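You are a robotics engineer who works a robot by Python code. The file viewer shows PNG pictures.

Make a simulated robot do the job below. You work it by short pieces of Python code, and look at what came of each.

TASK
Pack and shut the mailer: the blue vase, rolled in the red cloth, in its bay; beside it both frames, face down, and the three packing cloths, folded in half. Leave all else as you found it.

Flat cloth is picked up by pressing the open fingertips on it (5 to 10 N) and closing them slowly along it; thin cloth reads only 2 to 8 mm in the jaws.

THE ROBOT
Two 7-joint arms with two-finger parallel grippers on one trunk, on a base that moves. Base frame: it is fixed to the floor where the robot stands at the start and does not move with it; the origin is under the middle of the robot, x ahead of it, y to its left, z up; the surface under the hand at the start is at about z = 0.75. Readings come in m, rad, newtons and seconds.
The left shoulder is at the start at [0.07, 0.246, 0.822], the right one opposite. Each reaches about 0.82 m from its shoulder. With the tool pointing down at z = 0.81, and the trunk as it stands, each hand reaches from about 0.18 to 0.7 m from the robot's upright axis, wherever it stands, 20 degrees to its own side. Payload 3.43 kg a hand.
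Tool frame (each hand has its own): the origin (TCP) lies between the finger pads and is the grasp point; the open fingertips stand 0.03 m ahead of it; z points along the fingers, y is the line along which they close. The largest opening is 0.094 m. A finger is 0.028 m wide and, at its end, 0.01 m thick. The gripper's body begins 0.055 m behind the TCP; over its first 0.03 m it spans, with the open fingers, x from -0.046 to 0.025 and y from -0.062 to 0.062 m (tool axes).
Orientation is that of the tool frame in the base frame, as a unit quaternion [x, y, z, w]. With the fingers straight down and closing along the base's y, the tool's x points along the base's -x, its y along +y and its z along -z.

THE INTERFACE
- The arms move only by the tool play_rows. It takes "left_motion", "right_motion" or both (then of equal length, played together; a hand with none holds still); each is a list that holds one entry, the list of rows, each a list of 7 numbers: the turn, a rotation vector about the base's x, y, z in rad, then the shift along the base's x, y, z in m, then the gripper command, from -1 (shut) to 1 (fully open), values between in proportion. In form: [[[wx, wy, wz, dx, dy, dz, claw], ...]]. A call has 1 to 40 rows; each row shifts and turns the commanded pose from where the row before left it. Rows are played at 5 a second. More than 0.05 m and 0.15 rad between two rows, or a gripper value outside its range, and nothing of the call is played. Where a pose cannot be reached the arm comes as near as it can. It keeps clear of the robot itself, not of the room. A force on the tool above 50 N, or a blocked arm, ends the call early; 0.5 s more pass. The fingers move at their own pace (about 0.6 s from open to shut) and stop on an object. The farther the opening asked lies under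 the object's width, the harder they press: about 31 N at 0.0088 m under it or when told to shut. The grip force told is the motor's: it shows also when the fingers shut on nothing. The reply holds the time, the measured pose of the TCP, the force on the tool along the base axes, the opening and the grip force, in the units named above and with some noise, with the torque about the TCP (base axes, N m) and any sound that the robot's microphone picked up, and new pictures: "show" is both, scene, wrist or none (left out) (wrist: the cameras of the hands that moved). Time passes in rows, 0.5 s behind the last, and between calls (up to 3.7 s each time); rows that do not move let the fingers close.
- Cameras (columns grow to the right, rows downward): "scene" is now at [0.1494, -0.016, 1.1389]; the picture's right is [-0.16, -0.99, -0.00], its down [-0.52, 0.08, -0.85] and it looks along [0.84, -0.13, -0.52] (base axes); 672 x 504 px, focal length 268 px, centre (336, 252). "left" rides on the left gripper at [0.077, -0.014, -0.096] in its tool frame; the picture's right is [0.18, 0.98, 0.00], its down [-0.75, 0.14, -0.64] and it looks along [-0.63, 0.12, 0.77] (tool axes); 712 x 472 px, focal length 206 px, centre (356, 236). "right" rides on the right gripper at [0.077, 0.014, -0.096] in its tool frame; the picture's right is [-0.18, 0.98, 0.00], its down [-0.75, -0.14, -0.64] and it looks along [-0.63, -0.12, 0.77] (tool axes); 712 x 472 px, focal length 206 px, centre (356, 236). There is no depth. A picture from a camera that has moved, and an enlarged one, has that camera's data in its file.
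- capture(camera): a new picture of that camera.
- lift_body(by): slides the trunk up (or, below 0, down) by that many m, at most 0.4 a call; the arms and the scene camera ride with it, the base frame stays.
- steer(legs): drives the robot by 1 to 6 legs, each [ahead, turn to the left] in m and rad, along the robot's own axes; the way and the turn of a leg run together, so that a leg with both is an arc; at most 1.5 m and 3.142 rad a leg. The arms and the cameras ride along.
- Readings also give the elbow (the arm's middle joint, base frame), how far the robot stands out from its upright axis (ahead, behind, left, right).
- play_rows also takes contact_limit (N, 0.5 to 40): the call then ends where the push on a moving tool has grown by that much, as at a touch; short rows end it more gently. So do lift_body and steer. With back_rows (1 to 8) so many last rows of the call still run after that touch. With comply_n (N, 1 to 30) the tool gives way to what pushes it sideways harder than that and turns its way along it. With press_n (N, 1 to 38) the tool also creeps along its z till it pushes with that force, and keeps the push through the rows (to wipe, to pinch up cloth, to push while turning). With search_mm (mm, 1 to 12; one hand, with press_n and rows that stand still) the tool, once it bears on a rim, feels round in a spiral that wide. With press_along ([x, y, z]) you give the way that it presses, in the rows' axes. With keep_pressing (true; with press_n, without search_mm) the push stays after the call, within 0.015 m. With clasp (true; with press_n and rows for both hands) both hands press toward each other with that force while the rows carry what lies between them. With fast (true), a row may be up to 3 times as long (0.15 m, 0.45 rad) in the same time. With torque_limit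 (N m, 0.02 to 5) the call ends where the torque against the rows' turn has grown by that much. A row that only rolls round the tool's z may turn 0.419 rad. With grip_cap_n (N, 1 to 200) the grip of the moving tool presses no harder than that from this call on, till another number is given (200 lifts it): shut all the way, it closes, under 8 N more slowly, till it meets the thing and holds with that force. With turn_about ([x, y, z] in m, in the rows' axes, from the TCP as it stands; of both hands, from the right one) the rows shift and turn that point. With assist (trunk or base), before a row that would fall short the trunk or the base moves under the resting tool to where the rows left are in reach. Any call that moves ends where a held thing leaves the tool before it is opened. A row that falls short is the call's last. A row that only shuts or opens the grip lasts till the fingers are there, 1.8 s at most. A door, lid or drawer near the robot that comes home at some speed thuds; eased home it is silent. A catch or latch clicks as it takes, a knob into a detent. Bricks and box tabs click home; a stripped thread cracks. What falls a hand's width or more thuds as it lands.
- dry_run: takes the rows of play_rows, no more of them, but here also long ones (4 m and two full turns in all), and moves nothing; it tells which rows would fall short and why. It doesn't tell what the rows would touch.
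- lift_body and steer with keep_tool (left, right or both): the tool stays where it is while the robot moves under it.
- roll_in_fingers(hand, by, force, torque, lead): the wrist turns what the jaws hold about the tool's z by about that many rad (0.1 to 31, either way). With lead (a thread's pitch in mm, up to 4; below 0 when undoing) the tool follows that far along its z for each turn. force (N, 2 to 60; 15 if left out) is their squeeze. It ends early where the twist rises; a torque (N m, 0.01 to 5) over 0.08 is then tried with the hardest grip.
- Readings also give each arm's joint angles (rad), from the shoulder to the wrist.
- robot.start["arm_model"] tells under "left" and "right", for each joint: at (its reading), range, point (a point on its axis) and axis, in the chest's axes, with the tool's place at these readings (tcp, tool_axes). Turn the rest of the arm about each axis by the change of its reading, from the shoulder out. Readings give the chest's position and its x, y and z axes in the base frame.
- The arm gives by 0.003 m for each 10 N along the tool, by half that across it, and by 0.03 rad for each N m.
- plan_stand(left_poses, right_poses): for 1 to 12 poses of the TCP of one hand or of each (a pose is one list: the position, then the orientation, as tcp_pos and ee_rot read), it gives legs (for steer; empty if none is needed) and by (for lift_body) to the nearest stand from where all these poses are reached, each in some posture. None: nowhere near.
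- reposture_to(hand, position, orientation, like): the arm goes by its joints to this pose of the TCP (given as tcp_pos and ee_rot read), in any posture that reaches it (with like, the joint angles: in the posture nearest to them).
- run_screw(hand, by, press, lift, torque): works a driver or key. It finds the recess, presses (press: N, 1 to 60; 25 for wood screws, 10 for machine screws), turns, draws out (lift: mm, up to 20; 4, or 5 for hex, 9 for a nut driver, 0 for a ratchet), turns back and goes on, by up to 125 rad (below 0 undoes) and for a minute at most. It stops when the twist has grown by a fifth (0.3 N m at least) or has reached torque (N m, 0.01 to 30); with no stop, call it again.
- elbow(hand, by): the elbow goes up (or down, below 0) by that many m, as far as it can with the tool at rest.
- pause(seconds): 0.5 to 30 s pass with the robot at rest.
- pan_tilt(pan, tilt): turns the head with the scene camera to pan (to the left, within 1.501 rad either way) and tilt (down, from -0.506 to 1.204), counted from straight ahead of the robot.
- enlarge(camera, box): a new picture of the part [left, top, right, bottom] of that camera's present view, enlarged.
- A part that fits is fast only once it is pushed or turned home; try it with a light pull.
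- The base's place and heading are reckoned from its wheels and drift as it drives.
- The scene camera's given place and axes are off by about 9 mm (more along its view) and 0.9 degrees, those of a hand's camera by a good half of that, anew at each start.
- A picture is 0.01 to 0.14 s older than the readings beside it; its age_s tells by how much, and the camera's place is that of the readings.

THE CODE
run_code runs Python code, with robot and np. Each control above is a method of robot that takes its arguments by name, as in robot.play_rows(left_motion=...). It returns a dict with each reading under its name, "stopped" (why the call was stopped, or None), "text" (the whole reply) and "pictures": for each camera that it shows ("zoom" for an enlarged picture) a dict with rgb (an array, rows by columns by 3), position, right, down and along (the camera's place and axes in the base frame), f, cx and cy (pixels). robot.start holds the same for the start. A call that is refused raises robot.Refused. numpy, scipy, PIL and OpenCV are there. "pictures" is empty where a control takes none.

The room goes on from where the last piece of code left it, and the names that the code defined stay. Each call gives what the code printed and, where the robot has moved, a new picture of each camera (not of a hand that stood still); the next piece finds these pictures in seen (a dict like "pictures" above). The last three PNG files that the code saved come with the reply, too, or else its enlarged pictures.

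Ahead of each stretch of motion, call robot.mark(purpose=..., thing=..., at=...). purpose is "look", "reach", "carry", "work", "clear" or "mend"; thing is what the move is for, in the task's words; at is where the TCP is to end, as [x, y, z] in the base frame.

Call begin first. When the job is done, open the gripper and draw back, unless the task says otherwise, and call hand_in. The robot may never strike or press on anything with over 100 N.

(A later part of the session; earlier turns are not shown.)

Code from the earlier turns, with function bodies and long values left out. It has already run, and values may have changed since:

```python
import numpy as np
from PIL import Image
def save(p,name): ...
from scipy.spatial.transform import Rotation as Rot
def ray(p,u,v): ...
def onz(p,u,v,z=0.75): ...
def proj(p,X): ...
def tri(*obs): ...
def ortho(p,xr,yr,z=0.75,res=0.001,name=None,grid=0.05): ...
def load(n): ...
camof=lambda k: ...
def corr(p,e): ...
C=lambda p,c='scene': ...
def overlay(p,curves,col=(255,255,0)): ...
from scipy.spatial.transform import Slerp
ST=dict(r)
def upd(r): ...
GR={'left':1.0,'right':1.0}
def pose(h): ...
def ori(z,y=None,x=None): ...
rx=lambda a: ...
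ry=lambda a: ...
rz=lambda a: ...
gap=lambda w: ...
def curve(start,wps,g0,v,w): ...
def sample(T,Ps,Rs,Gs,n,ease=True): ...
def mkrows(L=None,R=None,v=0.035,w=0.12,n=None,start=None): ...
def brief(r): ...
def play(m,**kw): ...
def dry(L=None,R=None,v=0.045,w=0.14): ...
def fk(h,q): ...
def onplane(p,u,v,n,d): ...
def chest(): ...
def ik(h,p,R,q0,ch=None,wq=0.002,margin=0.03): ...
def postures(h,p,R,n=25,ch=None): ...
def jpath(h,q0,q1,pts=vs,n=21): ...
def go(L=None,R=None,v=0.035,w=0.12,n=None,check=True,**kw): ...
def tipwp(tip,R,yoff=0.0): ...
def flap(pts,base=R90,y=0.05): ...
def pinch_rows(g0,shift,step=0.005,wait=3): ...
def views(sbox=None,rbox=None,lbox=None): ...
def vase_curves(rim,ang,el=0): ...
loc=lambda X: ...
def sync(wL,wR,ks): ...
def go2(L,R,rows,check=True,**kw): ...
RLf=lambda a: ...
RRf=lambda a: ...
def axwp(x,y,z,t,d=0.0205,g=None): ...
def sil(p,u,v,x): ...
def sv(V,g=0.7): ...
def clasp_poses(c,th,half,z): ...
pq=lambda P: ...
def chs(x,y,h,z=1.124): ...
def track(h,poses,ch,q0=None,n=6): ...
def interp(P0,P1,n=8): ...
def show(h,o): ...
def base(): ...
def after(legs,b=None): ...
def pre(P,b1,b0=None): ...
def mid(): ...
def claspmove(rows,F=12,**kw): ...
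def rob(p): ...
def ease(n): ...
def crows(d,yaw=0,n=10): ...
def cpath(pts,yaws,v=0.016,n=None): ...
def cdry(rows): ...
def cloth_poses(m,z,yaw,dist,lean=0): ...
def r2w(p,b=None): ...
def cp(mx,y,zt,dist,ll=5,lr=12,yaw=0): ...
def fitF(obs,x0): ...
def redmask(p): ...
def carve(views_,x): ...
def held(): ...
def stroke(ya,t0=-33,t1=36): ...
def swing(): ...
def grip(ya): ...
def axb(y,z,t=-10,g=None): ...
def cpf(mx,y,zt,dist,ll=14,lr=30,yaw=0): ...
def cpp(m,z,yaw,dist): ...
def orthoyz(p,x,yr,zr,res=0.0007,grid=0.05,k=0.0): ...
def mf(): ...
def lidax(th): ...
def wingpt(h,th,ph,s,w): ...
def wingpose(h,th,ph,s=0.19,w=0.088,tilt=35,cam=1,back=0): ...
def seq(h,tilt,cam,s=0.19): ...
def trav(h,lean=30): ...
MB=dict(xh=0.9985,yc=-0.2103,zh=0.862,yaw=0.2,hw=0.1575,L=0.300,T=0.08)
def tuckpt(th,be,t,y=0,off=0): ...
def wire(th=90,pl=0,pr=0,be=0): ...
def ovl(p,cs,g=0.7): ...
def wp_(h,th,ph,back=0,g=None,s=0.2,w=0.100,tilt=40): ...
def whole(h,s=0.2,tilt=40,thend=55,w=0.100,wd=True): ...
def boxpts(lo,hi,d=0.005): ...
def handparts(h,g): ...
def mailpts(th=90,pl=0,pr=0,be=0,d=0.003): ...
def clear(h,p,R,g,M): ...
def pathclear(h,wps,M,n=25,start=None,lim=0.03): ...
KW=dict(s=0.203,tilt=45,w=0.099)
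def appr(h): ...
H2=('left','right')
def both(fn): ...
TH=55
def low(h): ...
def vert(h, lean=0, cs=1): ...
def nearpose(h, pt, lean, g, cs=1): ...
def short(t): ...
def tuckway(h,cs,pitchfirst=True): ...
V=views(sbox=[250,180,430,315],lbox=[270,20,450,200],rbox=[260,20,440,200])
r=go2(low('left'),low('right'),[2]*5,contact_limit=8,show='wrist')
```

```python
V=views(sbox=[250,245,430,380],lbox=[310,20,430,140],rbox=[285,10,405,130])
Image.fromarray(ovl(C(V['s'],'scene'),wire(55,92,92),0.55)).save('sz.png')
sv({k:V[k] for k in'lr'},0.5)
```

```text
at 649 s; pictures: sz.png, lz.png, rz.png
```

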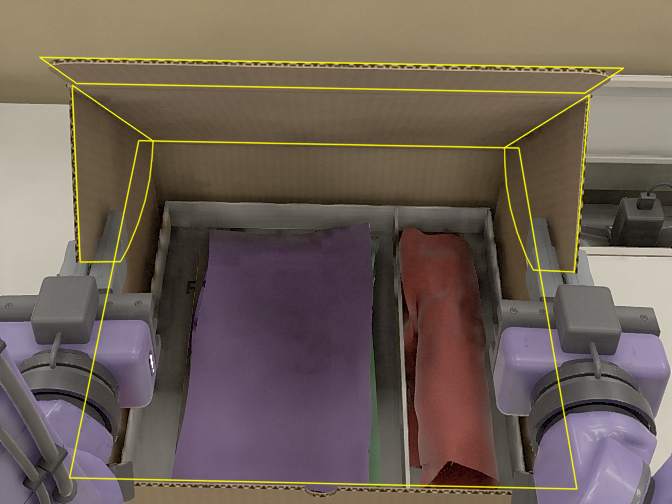

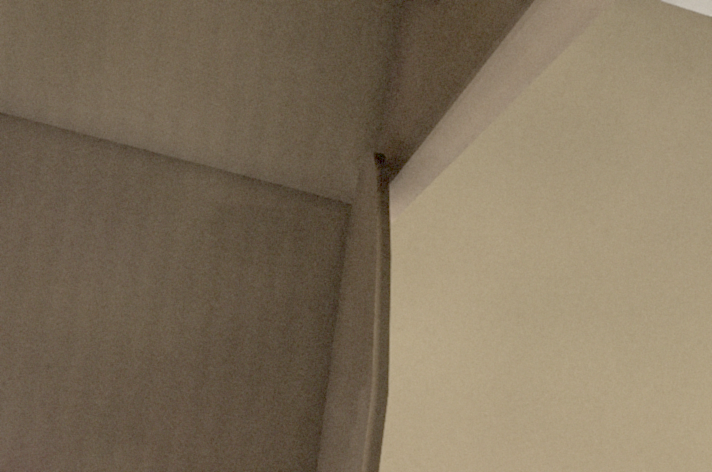

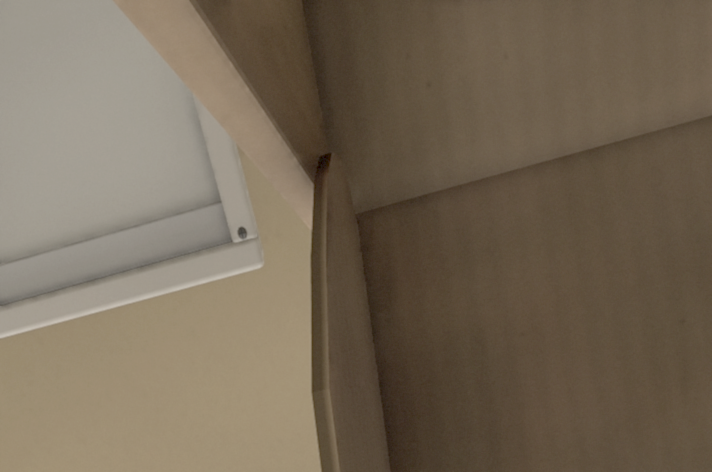

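```python
robot.mark(purpose='reach',thing='tuck flap of the mailer',at=[0.80,-0.21,1.19])
r=play({'right_motion':[[[0,0,0,0,0,0,gap(g)] for g in(0.014,0.024,0.034,0.044)]]})
V=views(sbox=[250,245,430,380],rbox=[270,10,450,220])
Image.fromarray(ovl(C(V['s'],'scene'),wire(55,92,88),0.55)).save('sz.png')
Image.fromarray(ovl(C(V['r'],'right'),wire(55,92,88),0.5)).save('rz.png')
```

```text
t=651.2 stopped=None
 l p=[ 0.7995 -0.0572  0.9725] z=[ 0.99  0.03 -0.17] y=[-0.03  1.   -0.03] F=[-1.2, 1.3, 5.2] M=[0.03, 0.02, 0.03] gap=0.0065 grip=24.6
 r p=[ 0.8029 -0.3654  0.9709] z=[ 0.98 -0.02 -0.17] y=[0.02 1.   0.02] F=[0.1, -0.7, 0.6] M=[-0.07, 0.07, 0.17] gap=0.0442 grip=0.0 
 right joints allow a turn about the tool's z of: [0.175, -3.142] | stops so far: 1
at 651 s; pictures: scene, right, sz.png, rz.png
```

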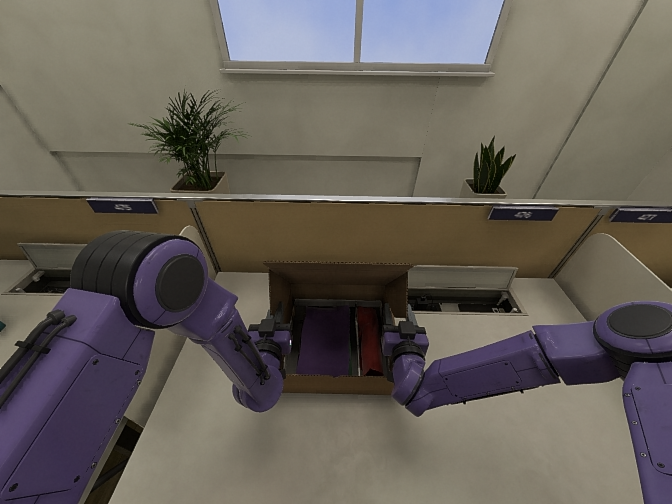

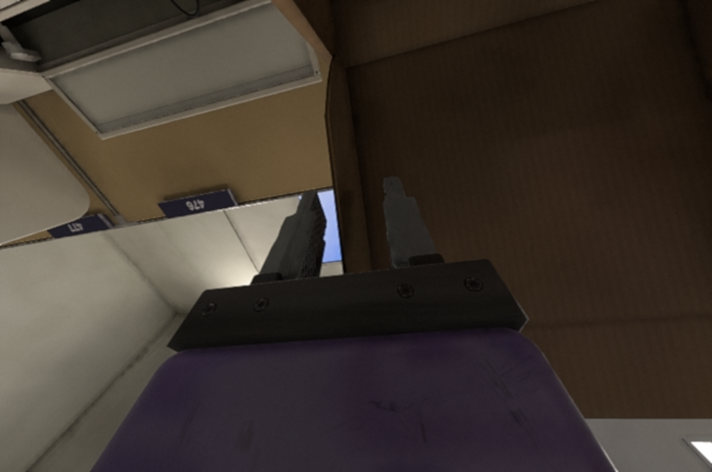

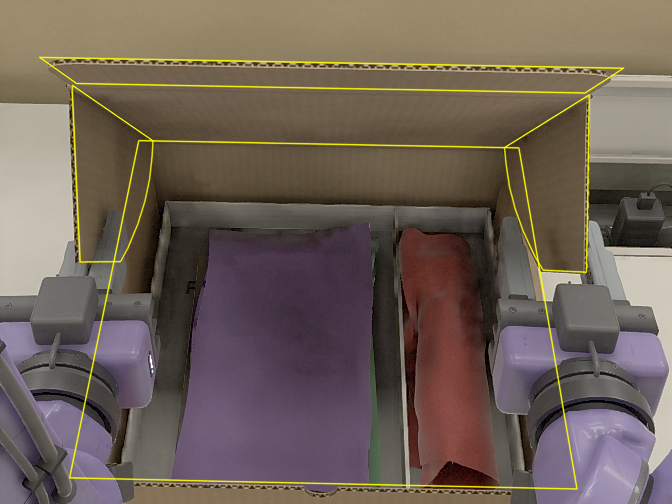

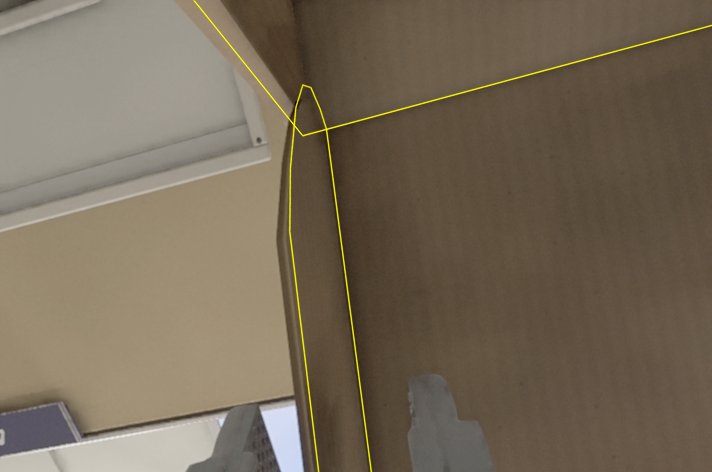

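```python
M55=mailpts(55,92,88,0)
h='right';sg=-1;g=gap(0.044)
w0=wp_(h,TH,92,0.055,g,**KW)
o,Q=mf();Rp=Q*ori([np.sin(np.radians(30)),0,-np.cos(np.radians(30))],x=[-1,0,0])
S=Slerp([0,1],Rot.concatenate([w0[1],Rp]));S2=Slerp([0,1],Rot.concatenate([Rp,vert(h,0,1)]))
YB=0.0
def tuckhand(th,be,t=0.055,lean=0,g=0.08,off=0.003):
    psi=th-be+lean
    pt=tuckpt(th,be,t,YB,off);R=vert('right',lean,1);y=R.apply([0,1,0]);y=y*np.sign(y[0])
    pt=pt+y*0.010*np.clip((psi+10)/20,0,1)
    return nearpose('right',pt,lean,g,1)
st=tuckhand(55,0,0.06,off=0.012);print(st[0])
WB=[(w0[0]+[0,-0.004,0.003],w0[1],g),(w0[0]+[-0.005,-0.075,0.035],S(0.35),g),(np.array([0.775,MB['yc']-0.255,1.13]),S2(0.15),gap(0.06)),(np.array([0.805,MB['yc']-0.16,1.245]),S2(0.75),gap(0.08)),(st[0]+[0.004,-0.03,0.025],st[1],st[2]),st]
pathclear(h,WB,M55,n=50,lim=0.04)
WF=[tuckhand(55,be,t) for be,t in[(0,0.06),(20,0.06),(40,0.06),(60,0.058),(80,0.055),(95,0.052),(107,0.05)]]
for w,be in zip(WF,(0,20,40,60,80,95,107)):
    print(be,w[0].round(3),{k:round(float(v),4) for k,v in clear(h,w[0],w[1],0.08,mailpts(55,92,88,be)).items() if v<0.02})
t=robot.dry_run(right_motion=[sample(*curve(pose(h),WB+WF+[tuckhand(t,107,0.05,55-t) for t in(45,35,25,12)],GR[h],0.045,0.14),40,False)])['text'];print(short(t))
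```

```text
[ 0.8519 -0.2111  1.1938]
right {'f+:wr': (0.001, 6), 'f-:wr': (0.015, 0), 'body:wr': (0.013, 0), 'cam:box': (0.017, 0), 'body:tuck': (0.037, 19), 'f+:tuck': (0.012, 49)}
0 [ 0.845 -0.211  1.189] {'f+:tuck': 0.0031}
20 [ 0.829 -0.211  1.175] {'f+:tuck': 0.0031}
40 [ 0.819 -0.211  1.156] {'f+:tuck': 0.0031}
60 [ 0.811 -0.211  1.136] {'f+:tuck': 0.0029, 'f-:lid': 0.0189}
80 [ 0.815 -0.211  1.117] {'f+:tuck': 0.0033, 'f-:lid': 0.012}
95 [ 0.825 -0.211  1.107] {'f+:tuck': 0.0033, 'f-:lid': 0.0135}
107 [ 0.833 -0.211  1.1  ] {'f+:tuck': 0.003, 'f-:lid': 0.0169}
OK
at 651 s; pictures: scene
```

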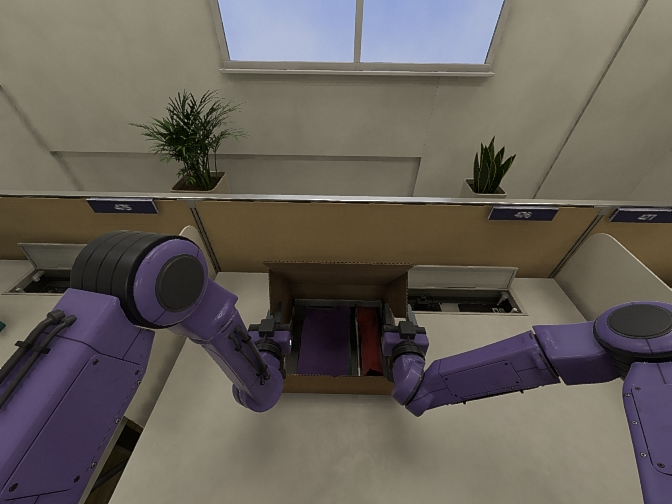

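```python
w0=wp_(h,TH,92,0.072,g,**KW)
WB=[(w0[0]+[0,-0.004,0.003],w0[1],g),(w0[0]+[-0.003,-0.075,0.03],S(0.3),g),(np.array([0.77,MB['yc']-0.26,1.13]),S2(0.15),gap(0.06)),(np.array([0.805,MB['yc']-0.16,1.245]),S2(0.75),gap(0.075)),(st[0]+[0.004,-0.03,0.025],st[1],st[2]),st]
pathclear(h,WB,M55,n=60,lim=0.04)
t=robot.dry_run(right_motion=[sample(*curve(pose(h),WB+WF+[tuckhand(t,107,0.05,55-t,0.063) for t in(45,35,25,12)],GR[h],0.045,0.14),40,False)])['text'];print(short(t))
dry(R=WB,v=0.03,w=0.12)
```

```text
right {'f+:wr': (0.012, 8), 'f-:wr': (0.015, 0), 'body:wr': (0.013, 0), 'cam:box': (0.017, 0), 'f+:tuck': (0.012, 59)}
OK
every row is in reach
at 651 s; pictures: scene
```

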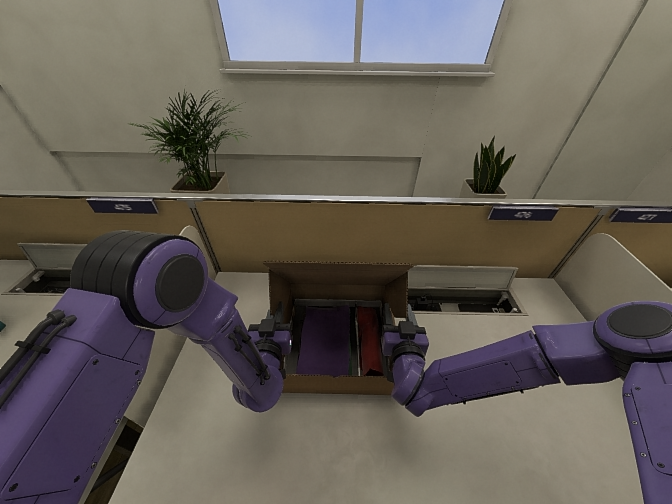

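```python
r=go(R=WB,v=0.03,w=0.12,show='wrist')
print(ST['right_joint angles'])
V=views(sbox=[250,200,430,335],rbox=[220,60,500,280])
Image.fromarray(ovl(C(V['s'],'scene'),wire(55,92,88),0.55)).save('sz.png')
Image.fromarray(ovl(C(V['r'],'right'),wire(55,92,88),0.7)).save('rz.png')
```

```text
t=657.1 stopped=None
 l p=[ 0.7996 -0.0571  0.9719] z=[ 0.99  0.03 -0.17] y=[-0.03  1.   -0.03] F=[-0.8, 1.1, 3.4] M=[0.01, -0.04, 0.04] gap=0.0065 grip=25.1
 r p=[ 0.852  -0.2109  1.1939] z=[ 0. -0. -1.] y=[-1.   -0.01 -0.  ] F=[2.0, 2.7, -3.3] M=[-0.19, 0.23, -0.21] gap=0.0802 grip=0.0 
 right joints allow a turn about the tool's z of: [3.316, -3.491] | stops so far: 1
[2.145, -0.047, 0.873, 0.867, -0.12, -1.801, -0.326]
at 657 s; pictures: scene, right, sz.png, rz.png
```

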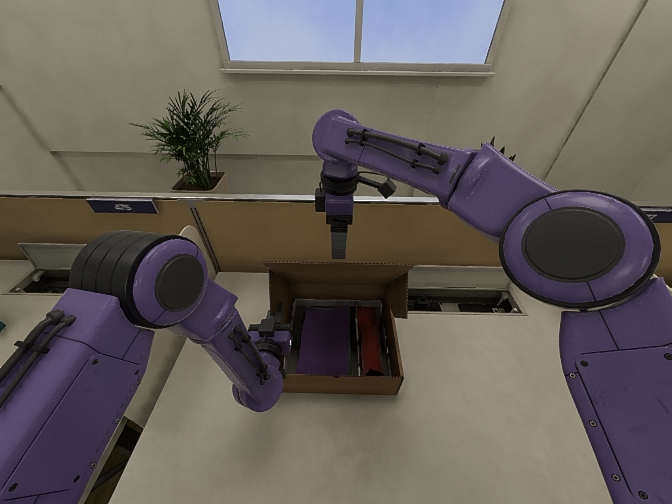

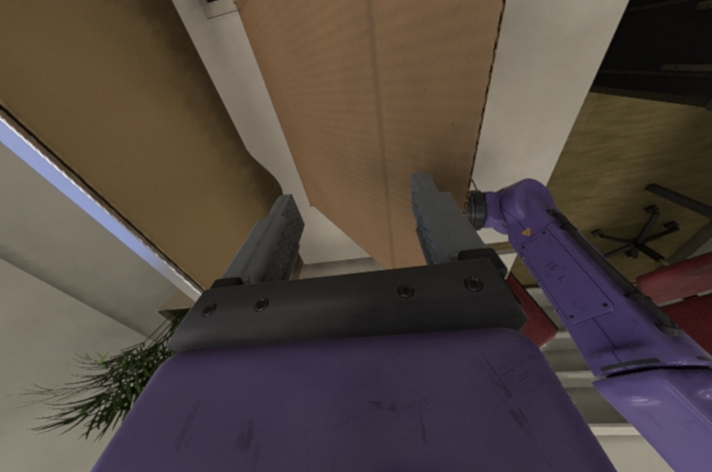

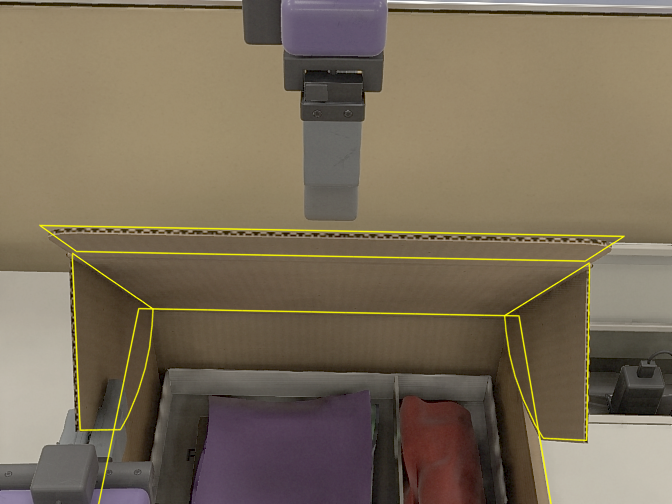

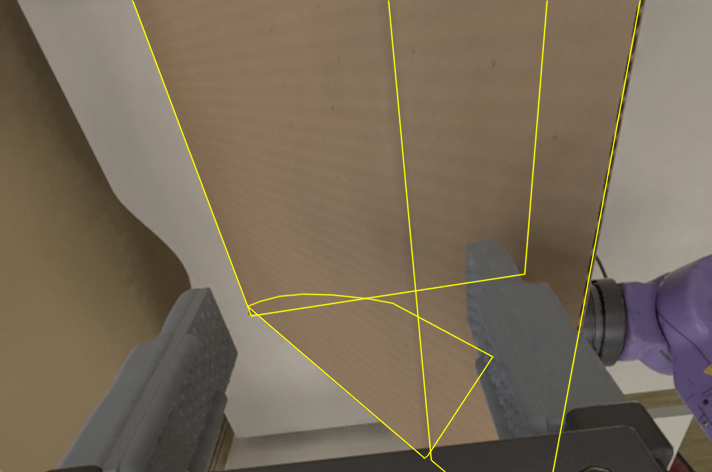

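```python
robot.mark(purpose='work',thing='tuck flap of the mailer',at=[0.825,-0.211,1.10])
r=go(R=WF[:5],v=0.008,contact_limit=15,show='wrist')
V=views(sbox=[250,230,430,365],rbox=[220,60,500,280])
Image.fromarray(ovl(C(V['s'],'scene'),wire(55,92,88,80),0.55)).save('sz.png')
Image.fromarray(ovl(C(V['r'],'right'),wire(55,92,88,80),0.7)).save('rz.png')
```

```text
t=661.6 stopped=None
 l p=[ 0.8006 -0.0574  0.9695] z=[ 0.98  0.02 -0.18] y=[-0.03  1.   -0.02] F=[-0.5, -0.5, -1.7] M=[0.0, 0.21, -0.07] gap=0.0065 grip=24.2
 r p=[ 0.816  -0.2113  1.1197] z=[-0.01  0.   -1.  ] y=[-1.    0.    0.01] F=[1.3, -0.3, 7.0] M=[-0.04, 0.28, 0.02] gap=0.0800 grip=0.1 
 right joints allow a turn about the tool's z of: [2.618, -3.491] | stops so far: 1
at 662 s; pictures: scene, right, sz.png, rz.png
```

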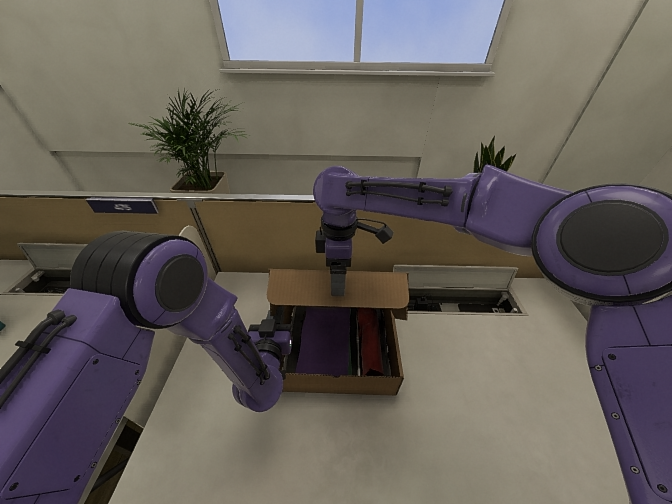

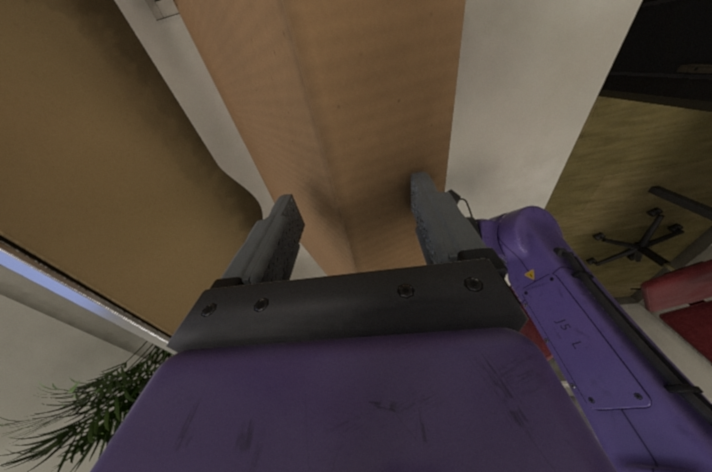

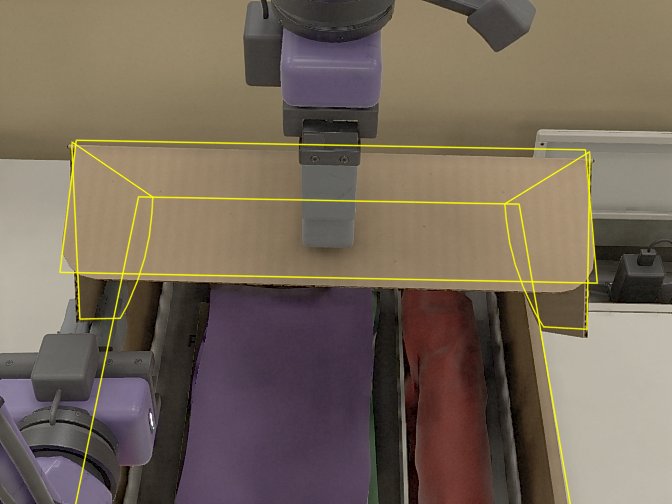

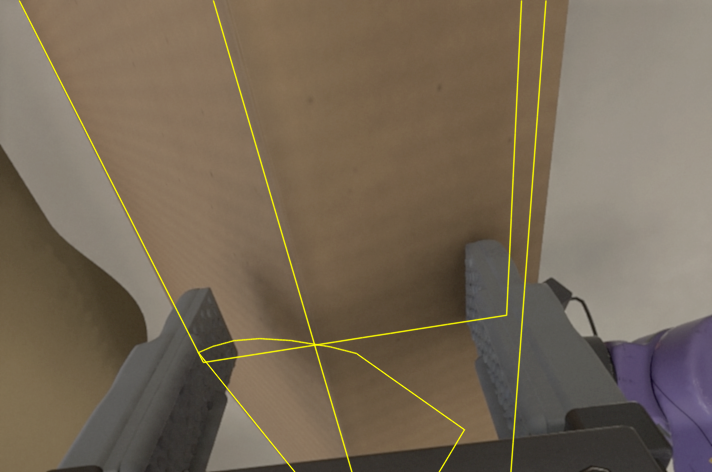

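```python
from scipy.optimize import least_squares
def linefit(obs,x0=(54,76)):
    # obs: (pic, kind, u, v); kind 'c' crease line, 'e' free edge of the tuck
    def f(x):
        e=[]
        for p,k,u,v in obs:
            t=0 if k=='c' else MB['T']
            a,b_=tuckpt(x[0],x[1],t,0.15,0.0015),tuckpt(x[0],x[1],t,-0.15,0.0015);o,d=ray(p,u,v)
            n=np.cross(d,b_-a);n/=np.linalg.norm(n);e.append((o-a)@n)
        return e
    s=least_squares(f,x0);return s.x.round(1),(np.array(s.fun)*1000).round(1)
s_=C(V['s'],'scene');r_=C(V['r'],'right')
print(linefit([(s_,'c',150,146),(s_,'c',520,156),(s_,'e',150,281),(s_,'e',520,291),(r_,'e',566,20),(r_,'e',541,270),(r_,'c',250,80)]))
```

```text
(array([54.1, 77.9]), array([-1.1,  0.7,  0.2,  1.6,  0.3,  0.2, -1.8]))
at 662 s; pictures: none, as the robot has not moved
```

```python
TH2=54.4
def gaptouch(th,be,t,off=0.003):
    pt=tuckpt(th,be,t,0,off);o,Q=mf();u,n=lidax(th);n=Q.apply(n);ex=Q.apply([1,0,0])
    return float((-off-(pt-o)@n)/(ex@n))
gt=gaptouch(TH2,109,0.052);print(gt)
WF2=[tuckhand(TH2,90,0.051,g=0.075),tuckhand(TH2,100,0.052,g=0.069),tuckhand(TH2,109,0.052,g=gt)]
for w,be,g_ in zip(WF2,(90,100,109),(0.075,0.069,gt)):
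    print(be,w[0].round(4),{k:round(float(v),4) for k,v in clear('right',w[0],w[1],g_,mailpts(TH2,92,88,be)).items() if v<0.02})
r=go(R=WF2,v=0.005,contact_limit=15,grip_cap_n=200,show='wrist')
V=views(sbox=[250,230,430,365],rbox=[220,60,500,280])
Image.fromarray(ovl(C(V['s'],'scene'),wire(TH2,92,88,107),0.55)).save('sz.png')
Image.fromarray(ovl(C(V['r'],'right'),wire(TH2,92,88,107),0.7)).save('rz.png')
```

```text
0.0653592678060011
90 [ 0.8183 -0.2112  1.1087] {'f+:tuck': 0.0031, 'f-:lid': 0.0101}
100 [ 0.8199 -0.2112  1.1009] {'f+:tuck': 0.0033, 'f-:lid': 0.0047}
109 [ 0.8241 -0.2112  1.0953] {'f+:tuck': 0.0033, 'f-:lid': 0.0034}
t=663.6 stopped=None
 l p=[ 0.8012 -0.0573  0.9706] z=[ 0.98  0.02 -0.17] y=[-0.03  1.   -0.03] F=[2.5, -0.2, 0.6] M=[0.02, 0.16, -0.12] gap=0.0065 grip=24.8
 r p=[ 0.8235 -0.2112  1.0956] z=[ 0.  0. -1.] y=[-1. -0. -0.] F=[-2.2, 0.9, 5.8] M=[-0.02, 0.15, -0.08] gap=0.0661 grip=1.7 
 right joints allow a turn about the tool's z of: [2.618, -3.491] | stops so far: 1
at 664 s; pictures: scene, right, sz.png, rz.png
```

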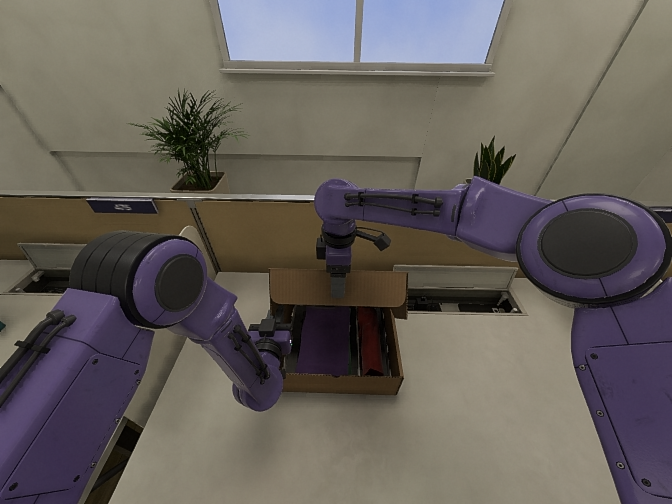

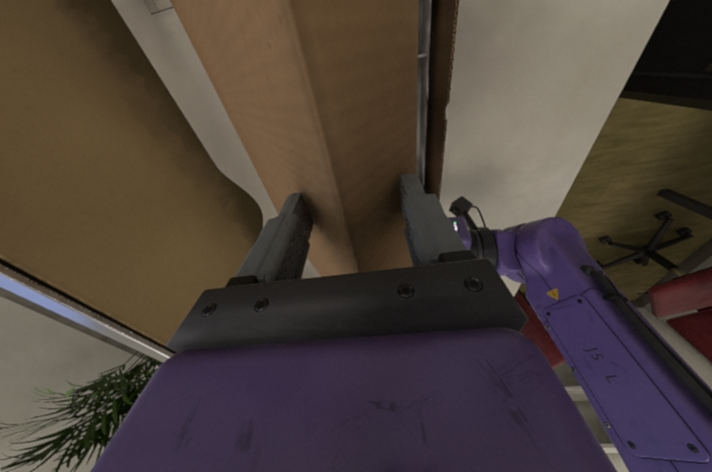

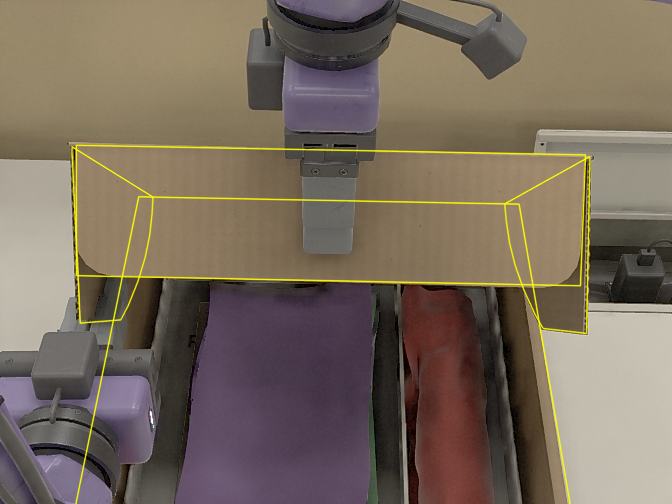

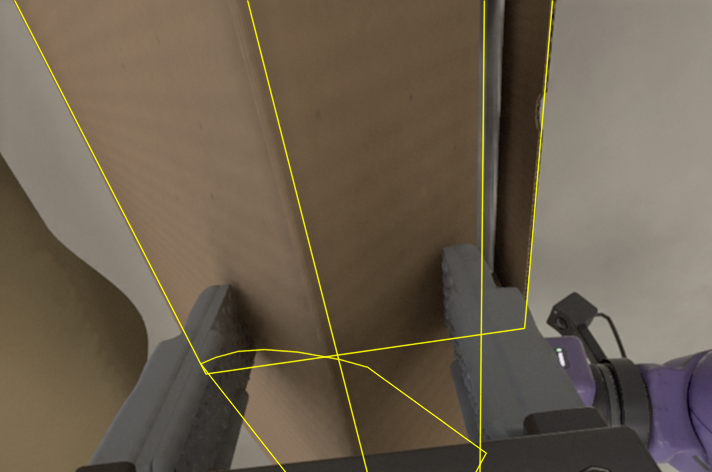

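```python
s_=C(V['s'],'scene');r_=C(V['r'],'right')
print(linefit([(s_,'c',150,145),(s_,'c',520,154),(s_,'e',150,277),(s_,'e',520,286),(r_,'e',481,20),(r_,'e',477,230),(r_,'c',258,80),(r_,'c',304,260)],(54,107)))
def about_hinge(P,dth,dz=0,dr=0):
    o,Q=mf();A=Rot.from_rotvec(Q.apply([0,-1,0])*np.radians(dth))  # dth>0 closes
    return o+A.apply(P[0]-o),A*P[1]
PB0=(WF2[-1][0],WF2[-1][1])
for d in(20,38,41,43):
    p,R=about_hinge(PB0,d);print(d,p.round(3),R.apply([0,0,1]).round(2),'tip',tuckpt(54.6-d,107,0.08,0,0.003).round(4),{k:round(float(v),4) for k,v in clear('right',p,R,0.066,mailpts(54.6-d,90,90,107)).items() if v<0.03})
```

```text
(array([ 54.6, 108.3]), array([-0.1,  1.1,  1.1,  2. , -0. , -0.9, -1.7, -2.1]))
20 [ 0.755 -0.212  1.022] [ 0.34  0.   -0.94] tip [ 0.7246 -0.2117  0.957 ] {'f+:tuck': 0.0016, 'f-:lid': 0.003}
38 [ 0.717 -0.212  0.938] [ 0.62  0.   -0.79] tip [ 0.7087 -0.2118  0.8677] {'f+:tuck': 0.0016, 'f+:box': 0.0263, 'f-:lid': 0.003}
41 [ 0.714 -0.212  0.924] [ 0.66  0.   -0.75] tip [ 0.7088 -0.2118  0.8525] {'f+:tuck': 0.0016, 'f+:box': 0.0107, 'f-:lid': 0.003}
43 [ 0.712 -0.212  0.914] [ 0.68  0.   -0.73] tip [ 0.7093 -0.2118  0.8424] {'f+:tuck': 0.0016, 'f+:box': 0.0004, 'f-:lid': 0.003}
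at 664 s; pictures: none, as the robot has not moved
```

```python
g=gap(0.044);w0=wp_('left',TH,92,0.072,g,**KW)
Rpark=ori([0.6,-0.45,-0.66],x=[-0.3,0.2,-1])
S=Slerp([0,1],Rot.concatenate([w0[1],Rpark]))
WA=[(w0[0]+[0,0.004,0.002],w0[1],g),(w0[0]+[-0.02,0.07,0.012],S(0.4),g),(np.array([0.67,0.085,1.02]),Rpark,g)]
GRs=GR['left'];GR['left']=g
pathclear('left',WA,mailpts(54.6,88,88,108),n=40,lim=0.04);dry(L=WA,v=0.025);GR['left']=GRs
robot.mark(purpose='clear',thing='left wing of the mailer lid',at=[0.67,0.085,1.02])
r=play({'left_motion':[[[0,0,0,0,0,0,gap(g_)] for g_ in(0.014,0.024,0.034,0.044)]]},grip_cap_n=200)
V=views(sbox=[250,230,430,365],lbox=[280,10,460,220],rbox=[220,60,500,280])
Image.fromarray(ovl(C(V['s'],'scene'),wire(54.6,88,88,108),0.55)).save('sz.png')
Image.fromarray(ovl(C(V['r'],'right'),wire(54.6,88,88,108),0.7)).save('rz.png')
sv({'l':V['l']},0.5)
```

```text
left {'f+:wl': (0.015, 0), 'f-:wl': (0.025, 15), 'body:tuck': (0.025, 0), 'body:wl': (0.012, 0), 'cam:box': (0.017, 0)}
every row is in reach
t=664.7 stopped=None
 l p=[ 0.7999 -0.0573  0.9714] z=[ 0.98  0.03 -0.17] y=[-0.03  1.   -0.02] F=[1.4, -0.5, 0.8] M=[0.03, 0.16, 0.06] gap=0.0437 grip=0.0
 r p=[ 0.823  -0.2112  1.0948] z=[ 0.  0. -1.] y=[-1. -0. -0.] F=[-2.3, 1.6, 3.8] M=[0.01, 0.12, -0.06] gap=0.0661 grip=2.0 
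 left joints allow a turn about the tool's z of: [0.524, -4.712] | stops so far: 1
at 665 s; pictures: scene, left, sz.png, rz.png, lz.png
```

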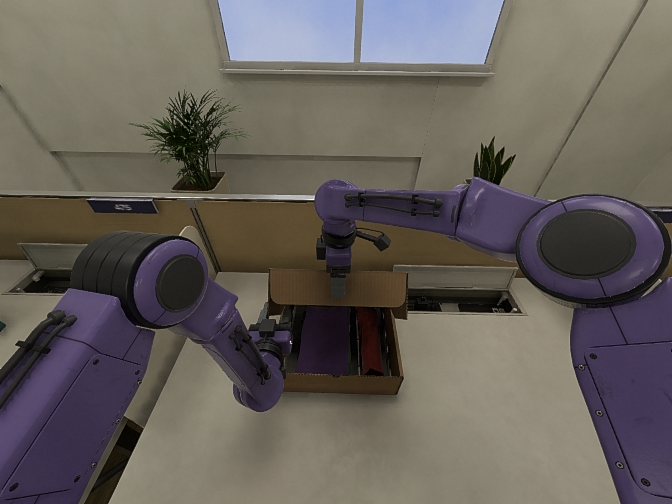

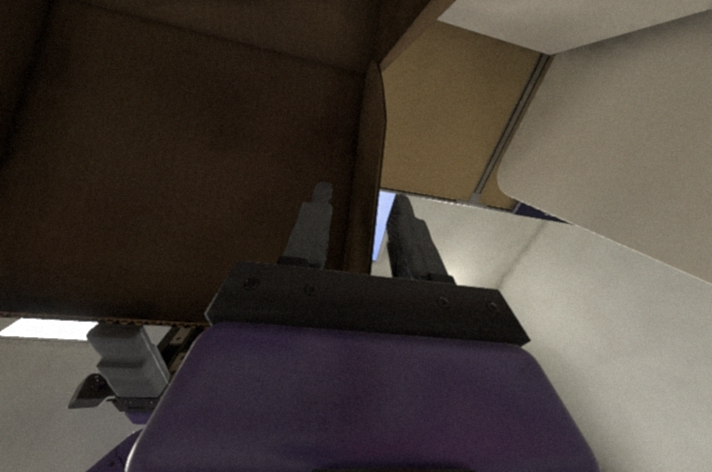

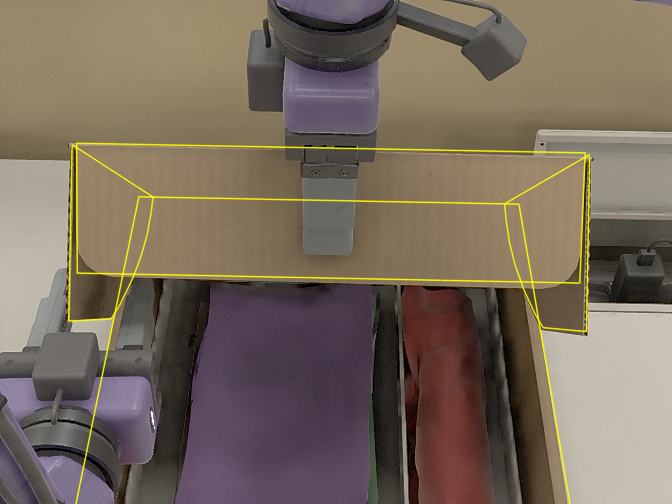

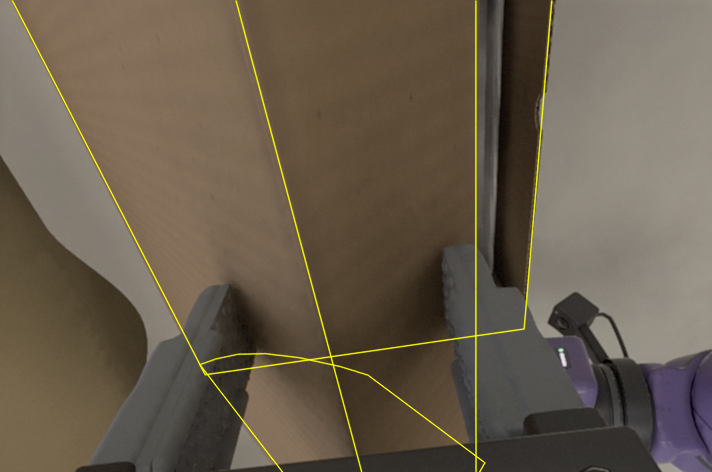

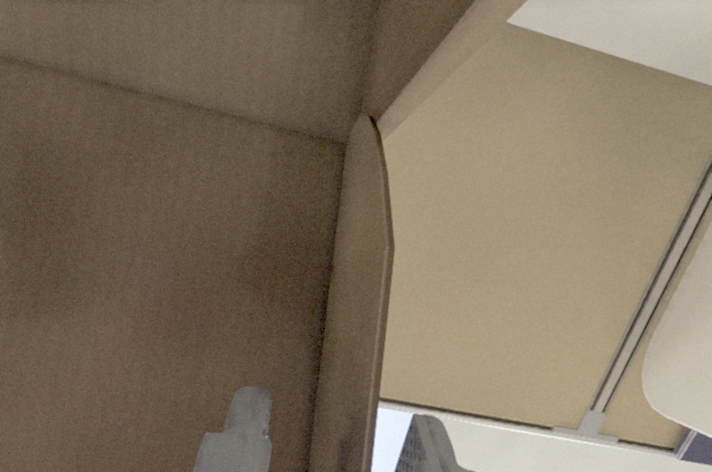

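```python
r=go(L=WA,v=0.025)
robot.mark(purpose='work',thing='mailer lid',at=[0.714,-0.212,0.924])
gB=GR['right']
WD=[about_hinge(PB0,d)+(gB,) for d in(6,12,18,24,30,36)]
dry(R=WD+[about_hinge(PB0,41)+(gB,)],v=0.01)
r=go(R=WD,v=0.01,contact_limit=14,show='wrist')
V=views(sbox=[250,270,430,405],rbox=[220,60,500,280],lbox=[150,20,450,220])
Image.fromarray(ovl(C(V['s'],'scene'),wire(18.3,90,90,106.5),0.55)).save('sz.png')
Image.fromarray(ovl(C(V['r'],'right'),wire(18.3,90,90,106.5),0.7)).save('rz.png')
Image.fromarray(ovl(C(V['l'],'left'),wire(18.3,90,90,106.5),0.6)).save('lz.png')
```

```text
t=667.7 stopped=None
 l p=[0.67   0.085  1.0196] z=[ 0.6  -0.45 -0.66] y=[ 0.59  0.81 -0.02] F=[1.2, 0.7, 0.2] M=[-0.03, 0.17, -0.13] gap=0.0437 grip=0.1
 r p=[ 0.823  -0.2112  1.0945] z=[ 0.  0. -1.] y=[-1. -0. -0.] F=[-2.8, 1.1, 4.0] M=[0.03, 0.09, -0.07] gap=0.0661 grip=2.1 
 left joints allow a turn about the tool's z of: [2.967, -2.967] | stops so far: 1
every row is in reach
t=675.9 stopped=None
 l p=[0.6707 0.0848 1.0195] z=[ 0.6  -0.45 -0.66] y=[ 0.59  0.81 -0.02] F=[1.2, 0.8, 0.4] M=[-0.03, 0.21, -0.12] gap=0.0437 grip=0.0
 r p=[ 0.7208 -0.2112  0.9468] z=[ 0.59 -0.   -0.81] y=[-0.81 -0.   -0.59] F=[-0.8, -1.1, 1.0] M=[0.04, 0.06, 0.04] gap=0.0664 grip=3.1 
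 right joints allow a turn about the tool's z of: [2.269, -2.094] | stops so far: 1
at 676 s; pictures: scene, right, left, sz.png, rz.png, lz.png
```

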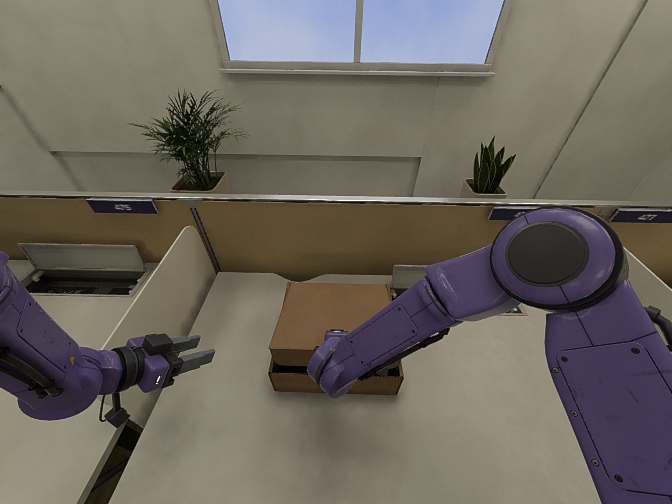

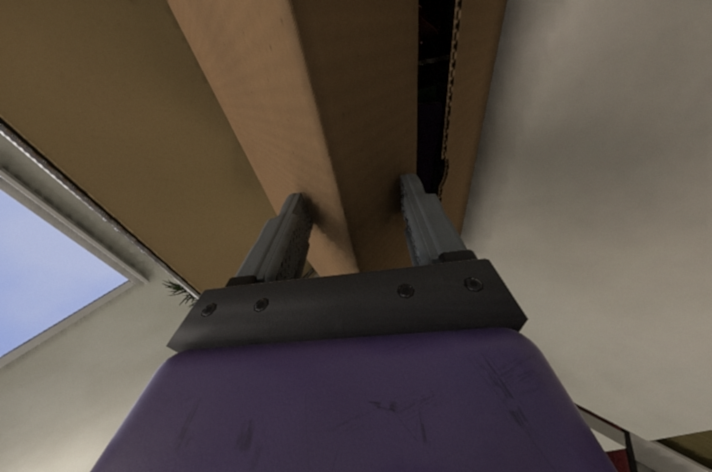

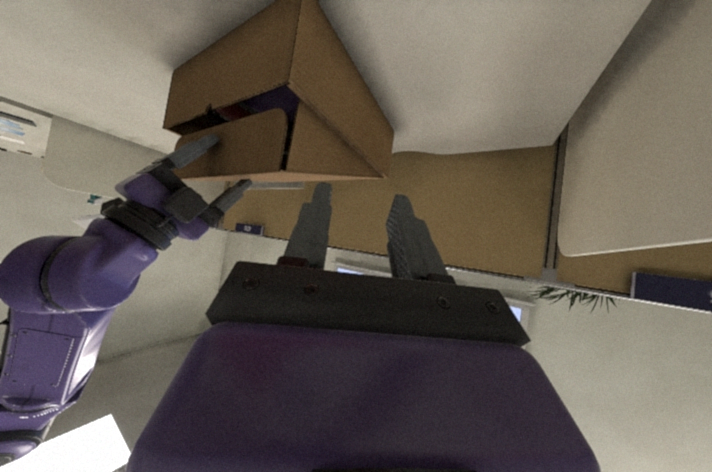

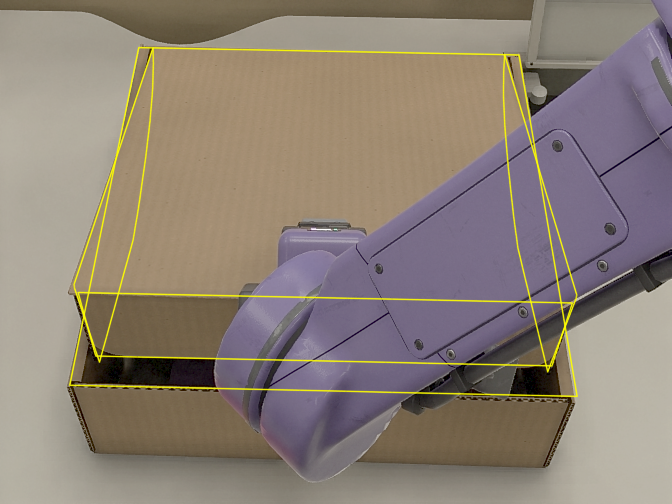

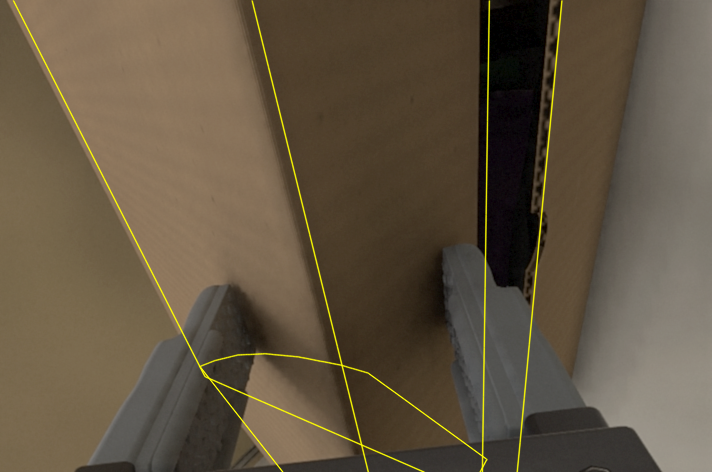

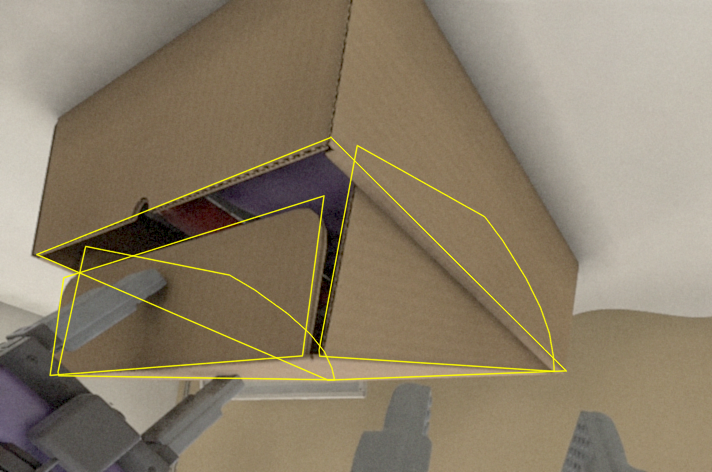

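```python
gB_=0.0662
Rb=PB0[1];yb=Rb.apply([0,1,0]);yb=yb*np.sign(yb[0])
F0=PB0[0]+Rb.apply([0,0,0.03])+yb*gB_/2
def farpose(d,lean,g):
    F=about_hinge((F0,Rb),d)[0];R=vert('right',lean,1);y=R.apply([0,1,0]);y=y*np.sign(y[0])
    return (F-y*g/2-R.apply([0,0,0.03]),R,gap(g) if abs(g-gB_)>1e-6 else gB)
plan=[(38.5,38.5,gB_),(40.7,40.7,gB_),(42,33,gB_),(43.5,24,0.072),(45.5,15,0.079),(48,8,0.082)]
WE=[farpose(*a) for a in plan]
for a,w in zip(plan,WE):
    th=54.2-a[0];be=107 if a[0]<41 else np.degrees(np.arccos((0.302-0.003-0.3*np.cos(np.radians(th)))/0.08))+th
    print(a,w[0].round(3),round(be,1),{k:round(float(v),4) for k,v in clear('right',w[0],w[1],a[2],mailpts(th,90,90,be)).items() if v<0.03})
dry(R=WE+[farpose(55,3,0.082)],v=0.005)
```

```text
(38.5, 38.5, 0.0662) [ 0.717 -0.212  0.936] 107 {'f+:tuck': 0.0017, 'f+:box': 0.0236, 'f-:lid': 0.0046}
(40.7, 40.7, 0.0662) [ 0.714 -0.212  0.925] 107 {'f+:tuck': 0.0017, 'f+:box': 0.0122, 'f-:lid': 0.0046}
(42, 33, 0.0662) [ 0.713 -0.212  0.926] 98.1 {'f+:lid': 0.0263, 'f+:tuck': 0.0013, 'f+:box': 0.0155, 'f-:lid': 0.0046}
(43.5, 24, 0.072) [ 0.711 -0.212  0.925] 97.7 {'f+:lid': 0.0265, 'f+:tuck': 0.0117, 'f+:box': 0.022, 'f-:lid': 0.0046}
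(45.5, 15, 0.079) [ 0.709 -0.212  0.922] 96.9 {'f+:lid': 0.0293, 'f+:tuck': 0.0232, 'f+:box': 0.0287, 'f-:lid': 0.0046}
(48, 8, 0.082) [ 0.708 -0.212  0.917] 95.7 {'f+:tuck': 0.0286, 'f-:lid': 0.0046}
every row is in reach
at 676 s; pictures: scene
```

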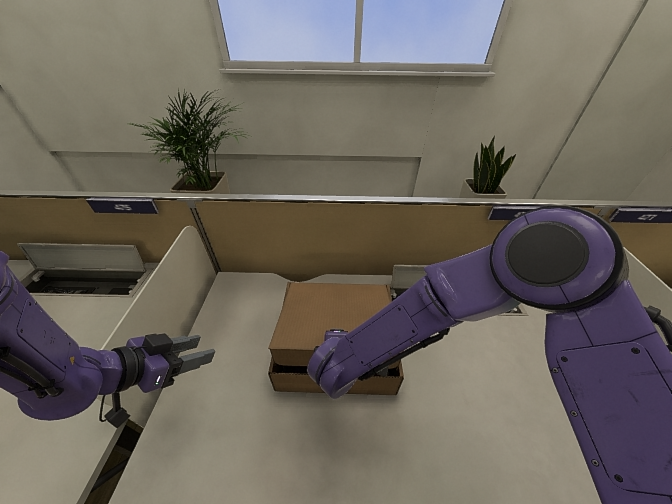

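```python
robot.mark(purpose='work',thing='tuck flap and lid of the mailer',at=[0.707,-0.212,0.893])
r=go(R=WE,v=0.005,w=0.06,contact_limit=18,show='wrist')
V=views(sbox=[250,270,430,405],rbox=[220,40,540,280],lbox=[150,20,450,220])
Image.fromarray(ovl(C(V['s'],'scene'),wire(6.2,90,90,95.7)[2:],0.55)).save('sz.png')
sv({k:V[k] for k in'lr'},0.6)
```

```text
t=679.6 stopped=None
 l p=[0.671  0.0847 1.0195] z=[ 0.6  -0.45 -0.66] y=[ 0.59  0.81 -0.02] F=[1.3, 0.5, 0.6] M=[0.01, 0.23, -0.1] gap=0.0437 grip=0.2
 r p=[ 0.7093 -0.2124  0.9169] z=[ 0.15  0.   -0.99] y=[-0.99 -0.01 -0.15] F=[1.1, 0.6, 2.7] M=[-0.08, -0.15, -0.09] gap=0.0820 grip=1.0 
 right joints allow a turn about the tool's z of: [2.967, -3.316] | stops so far: 1
at 680 s; pictures: scene, right, sz.png, lz.png, rz.png
```

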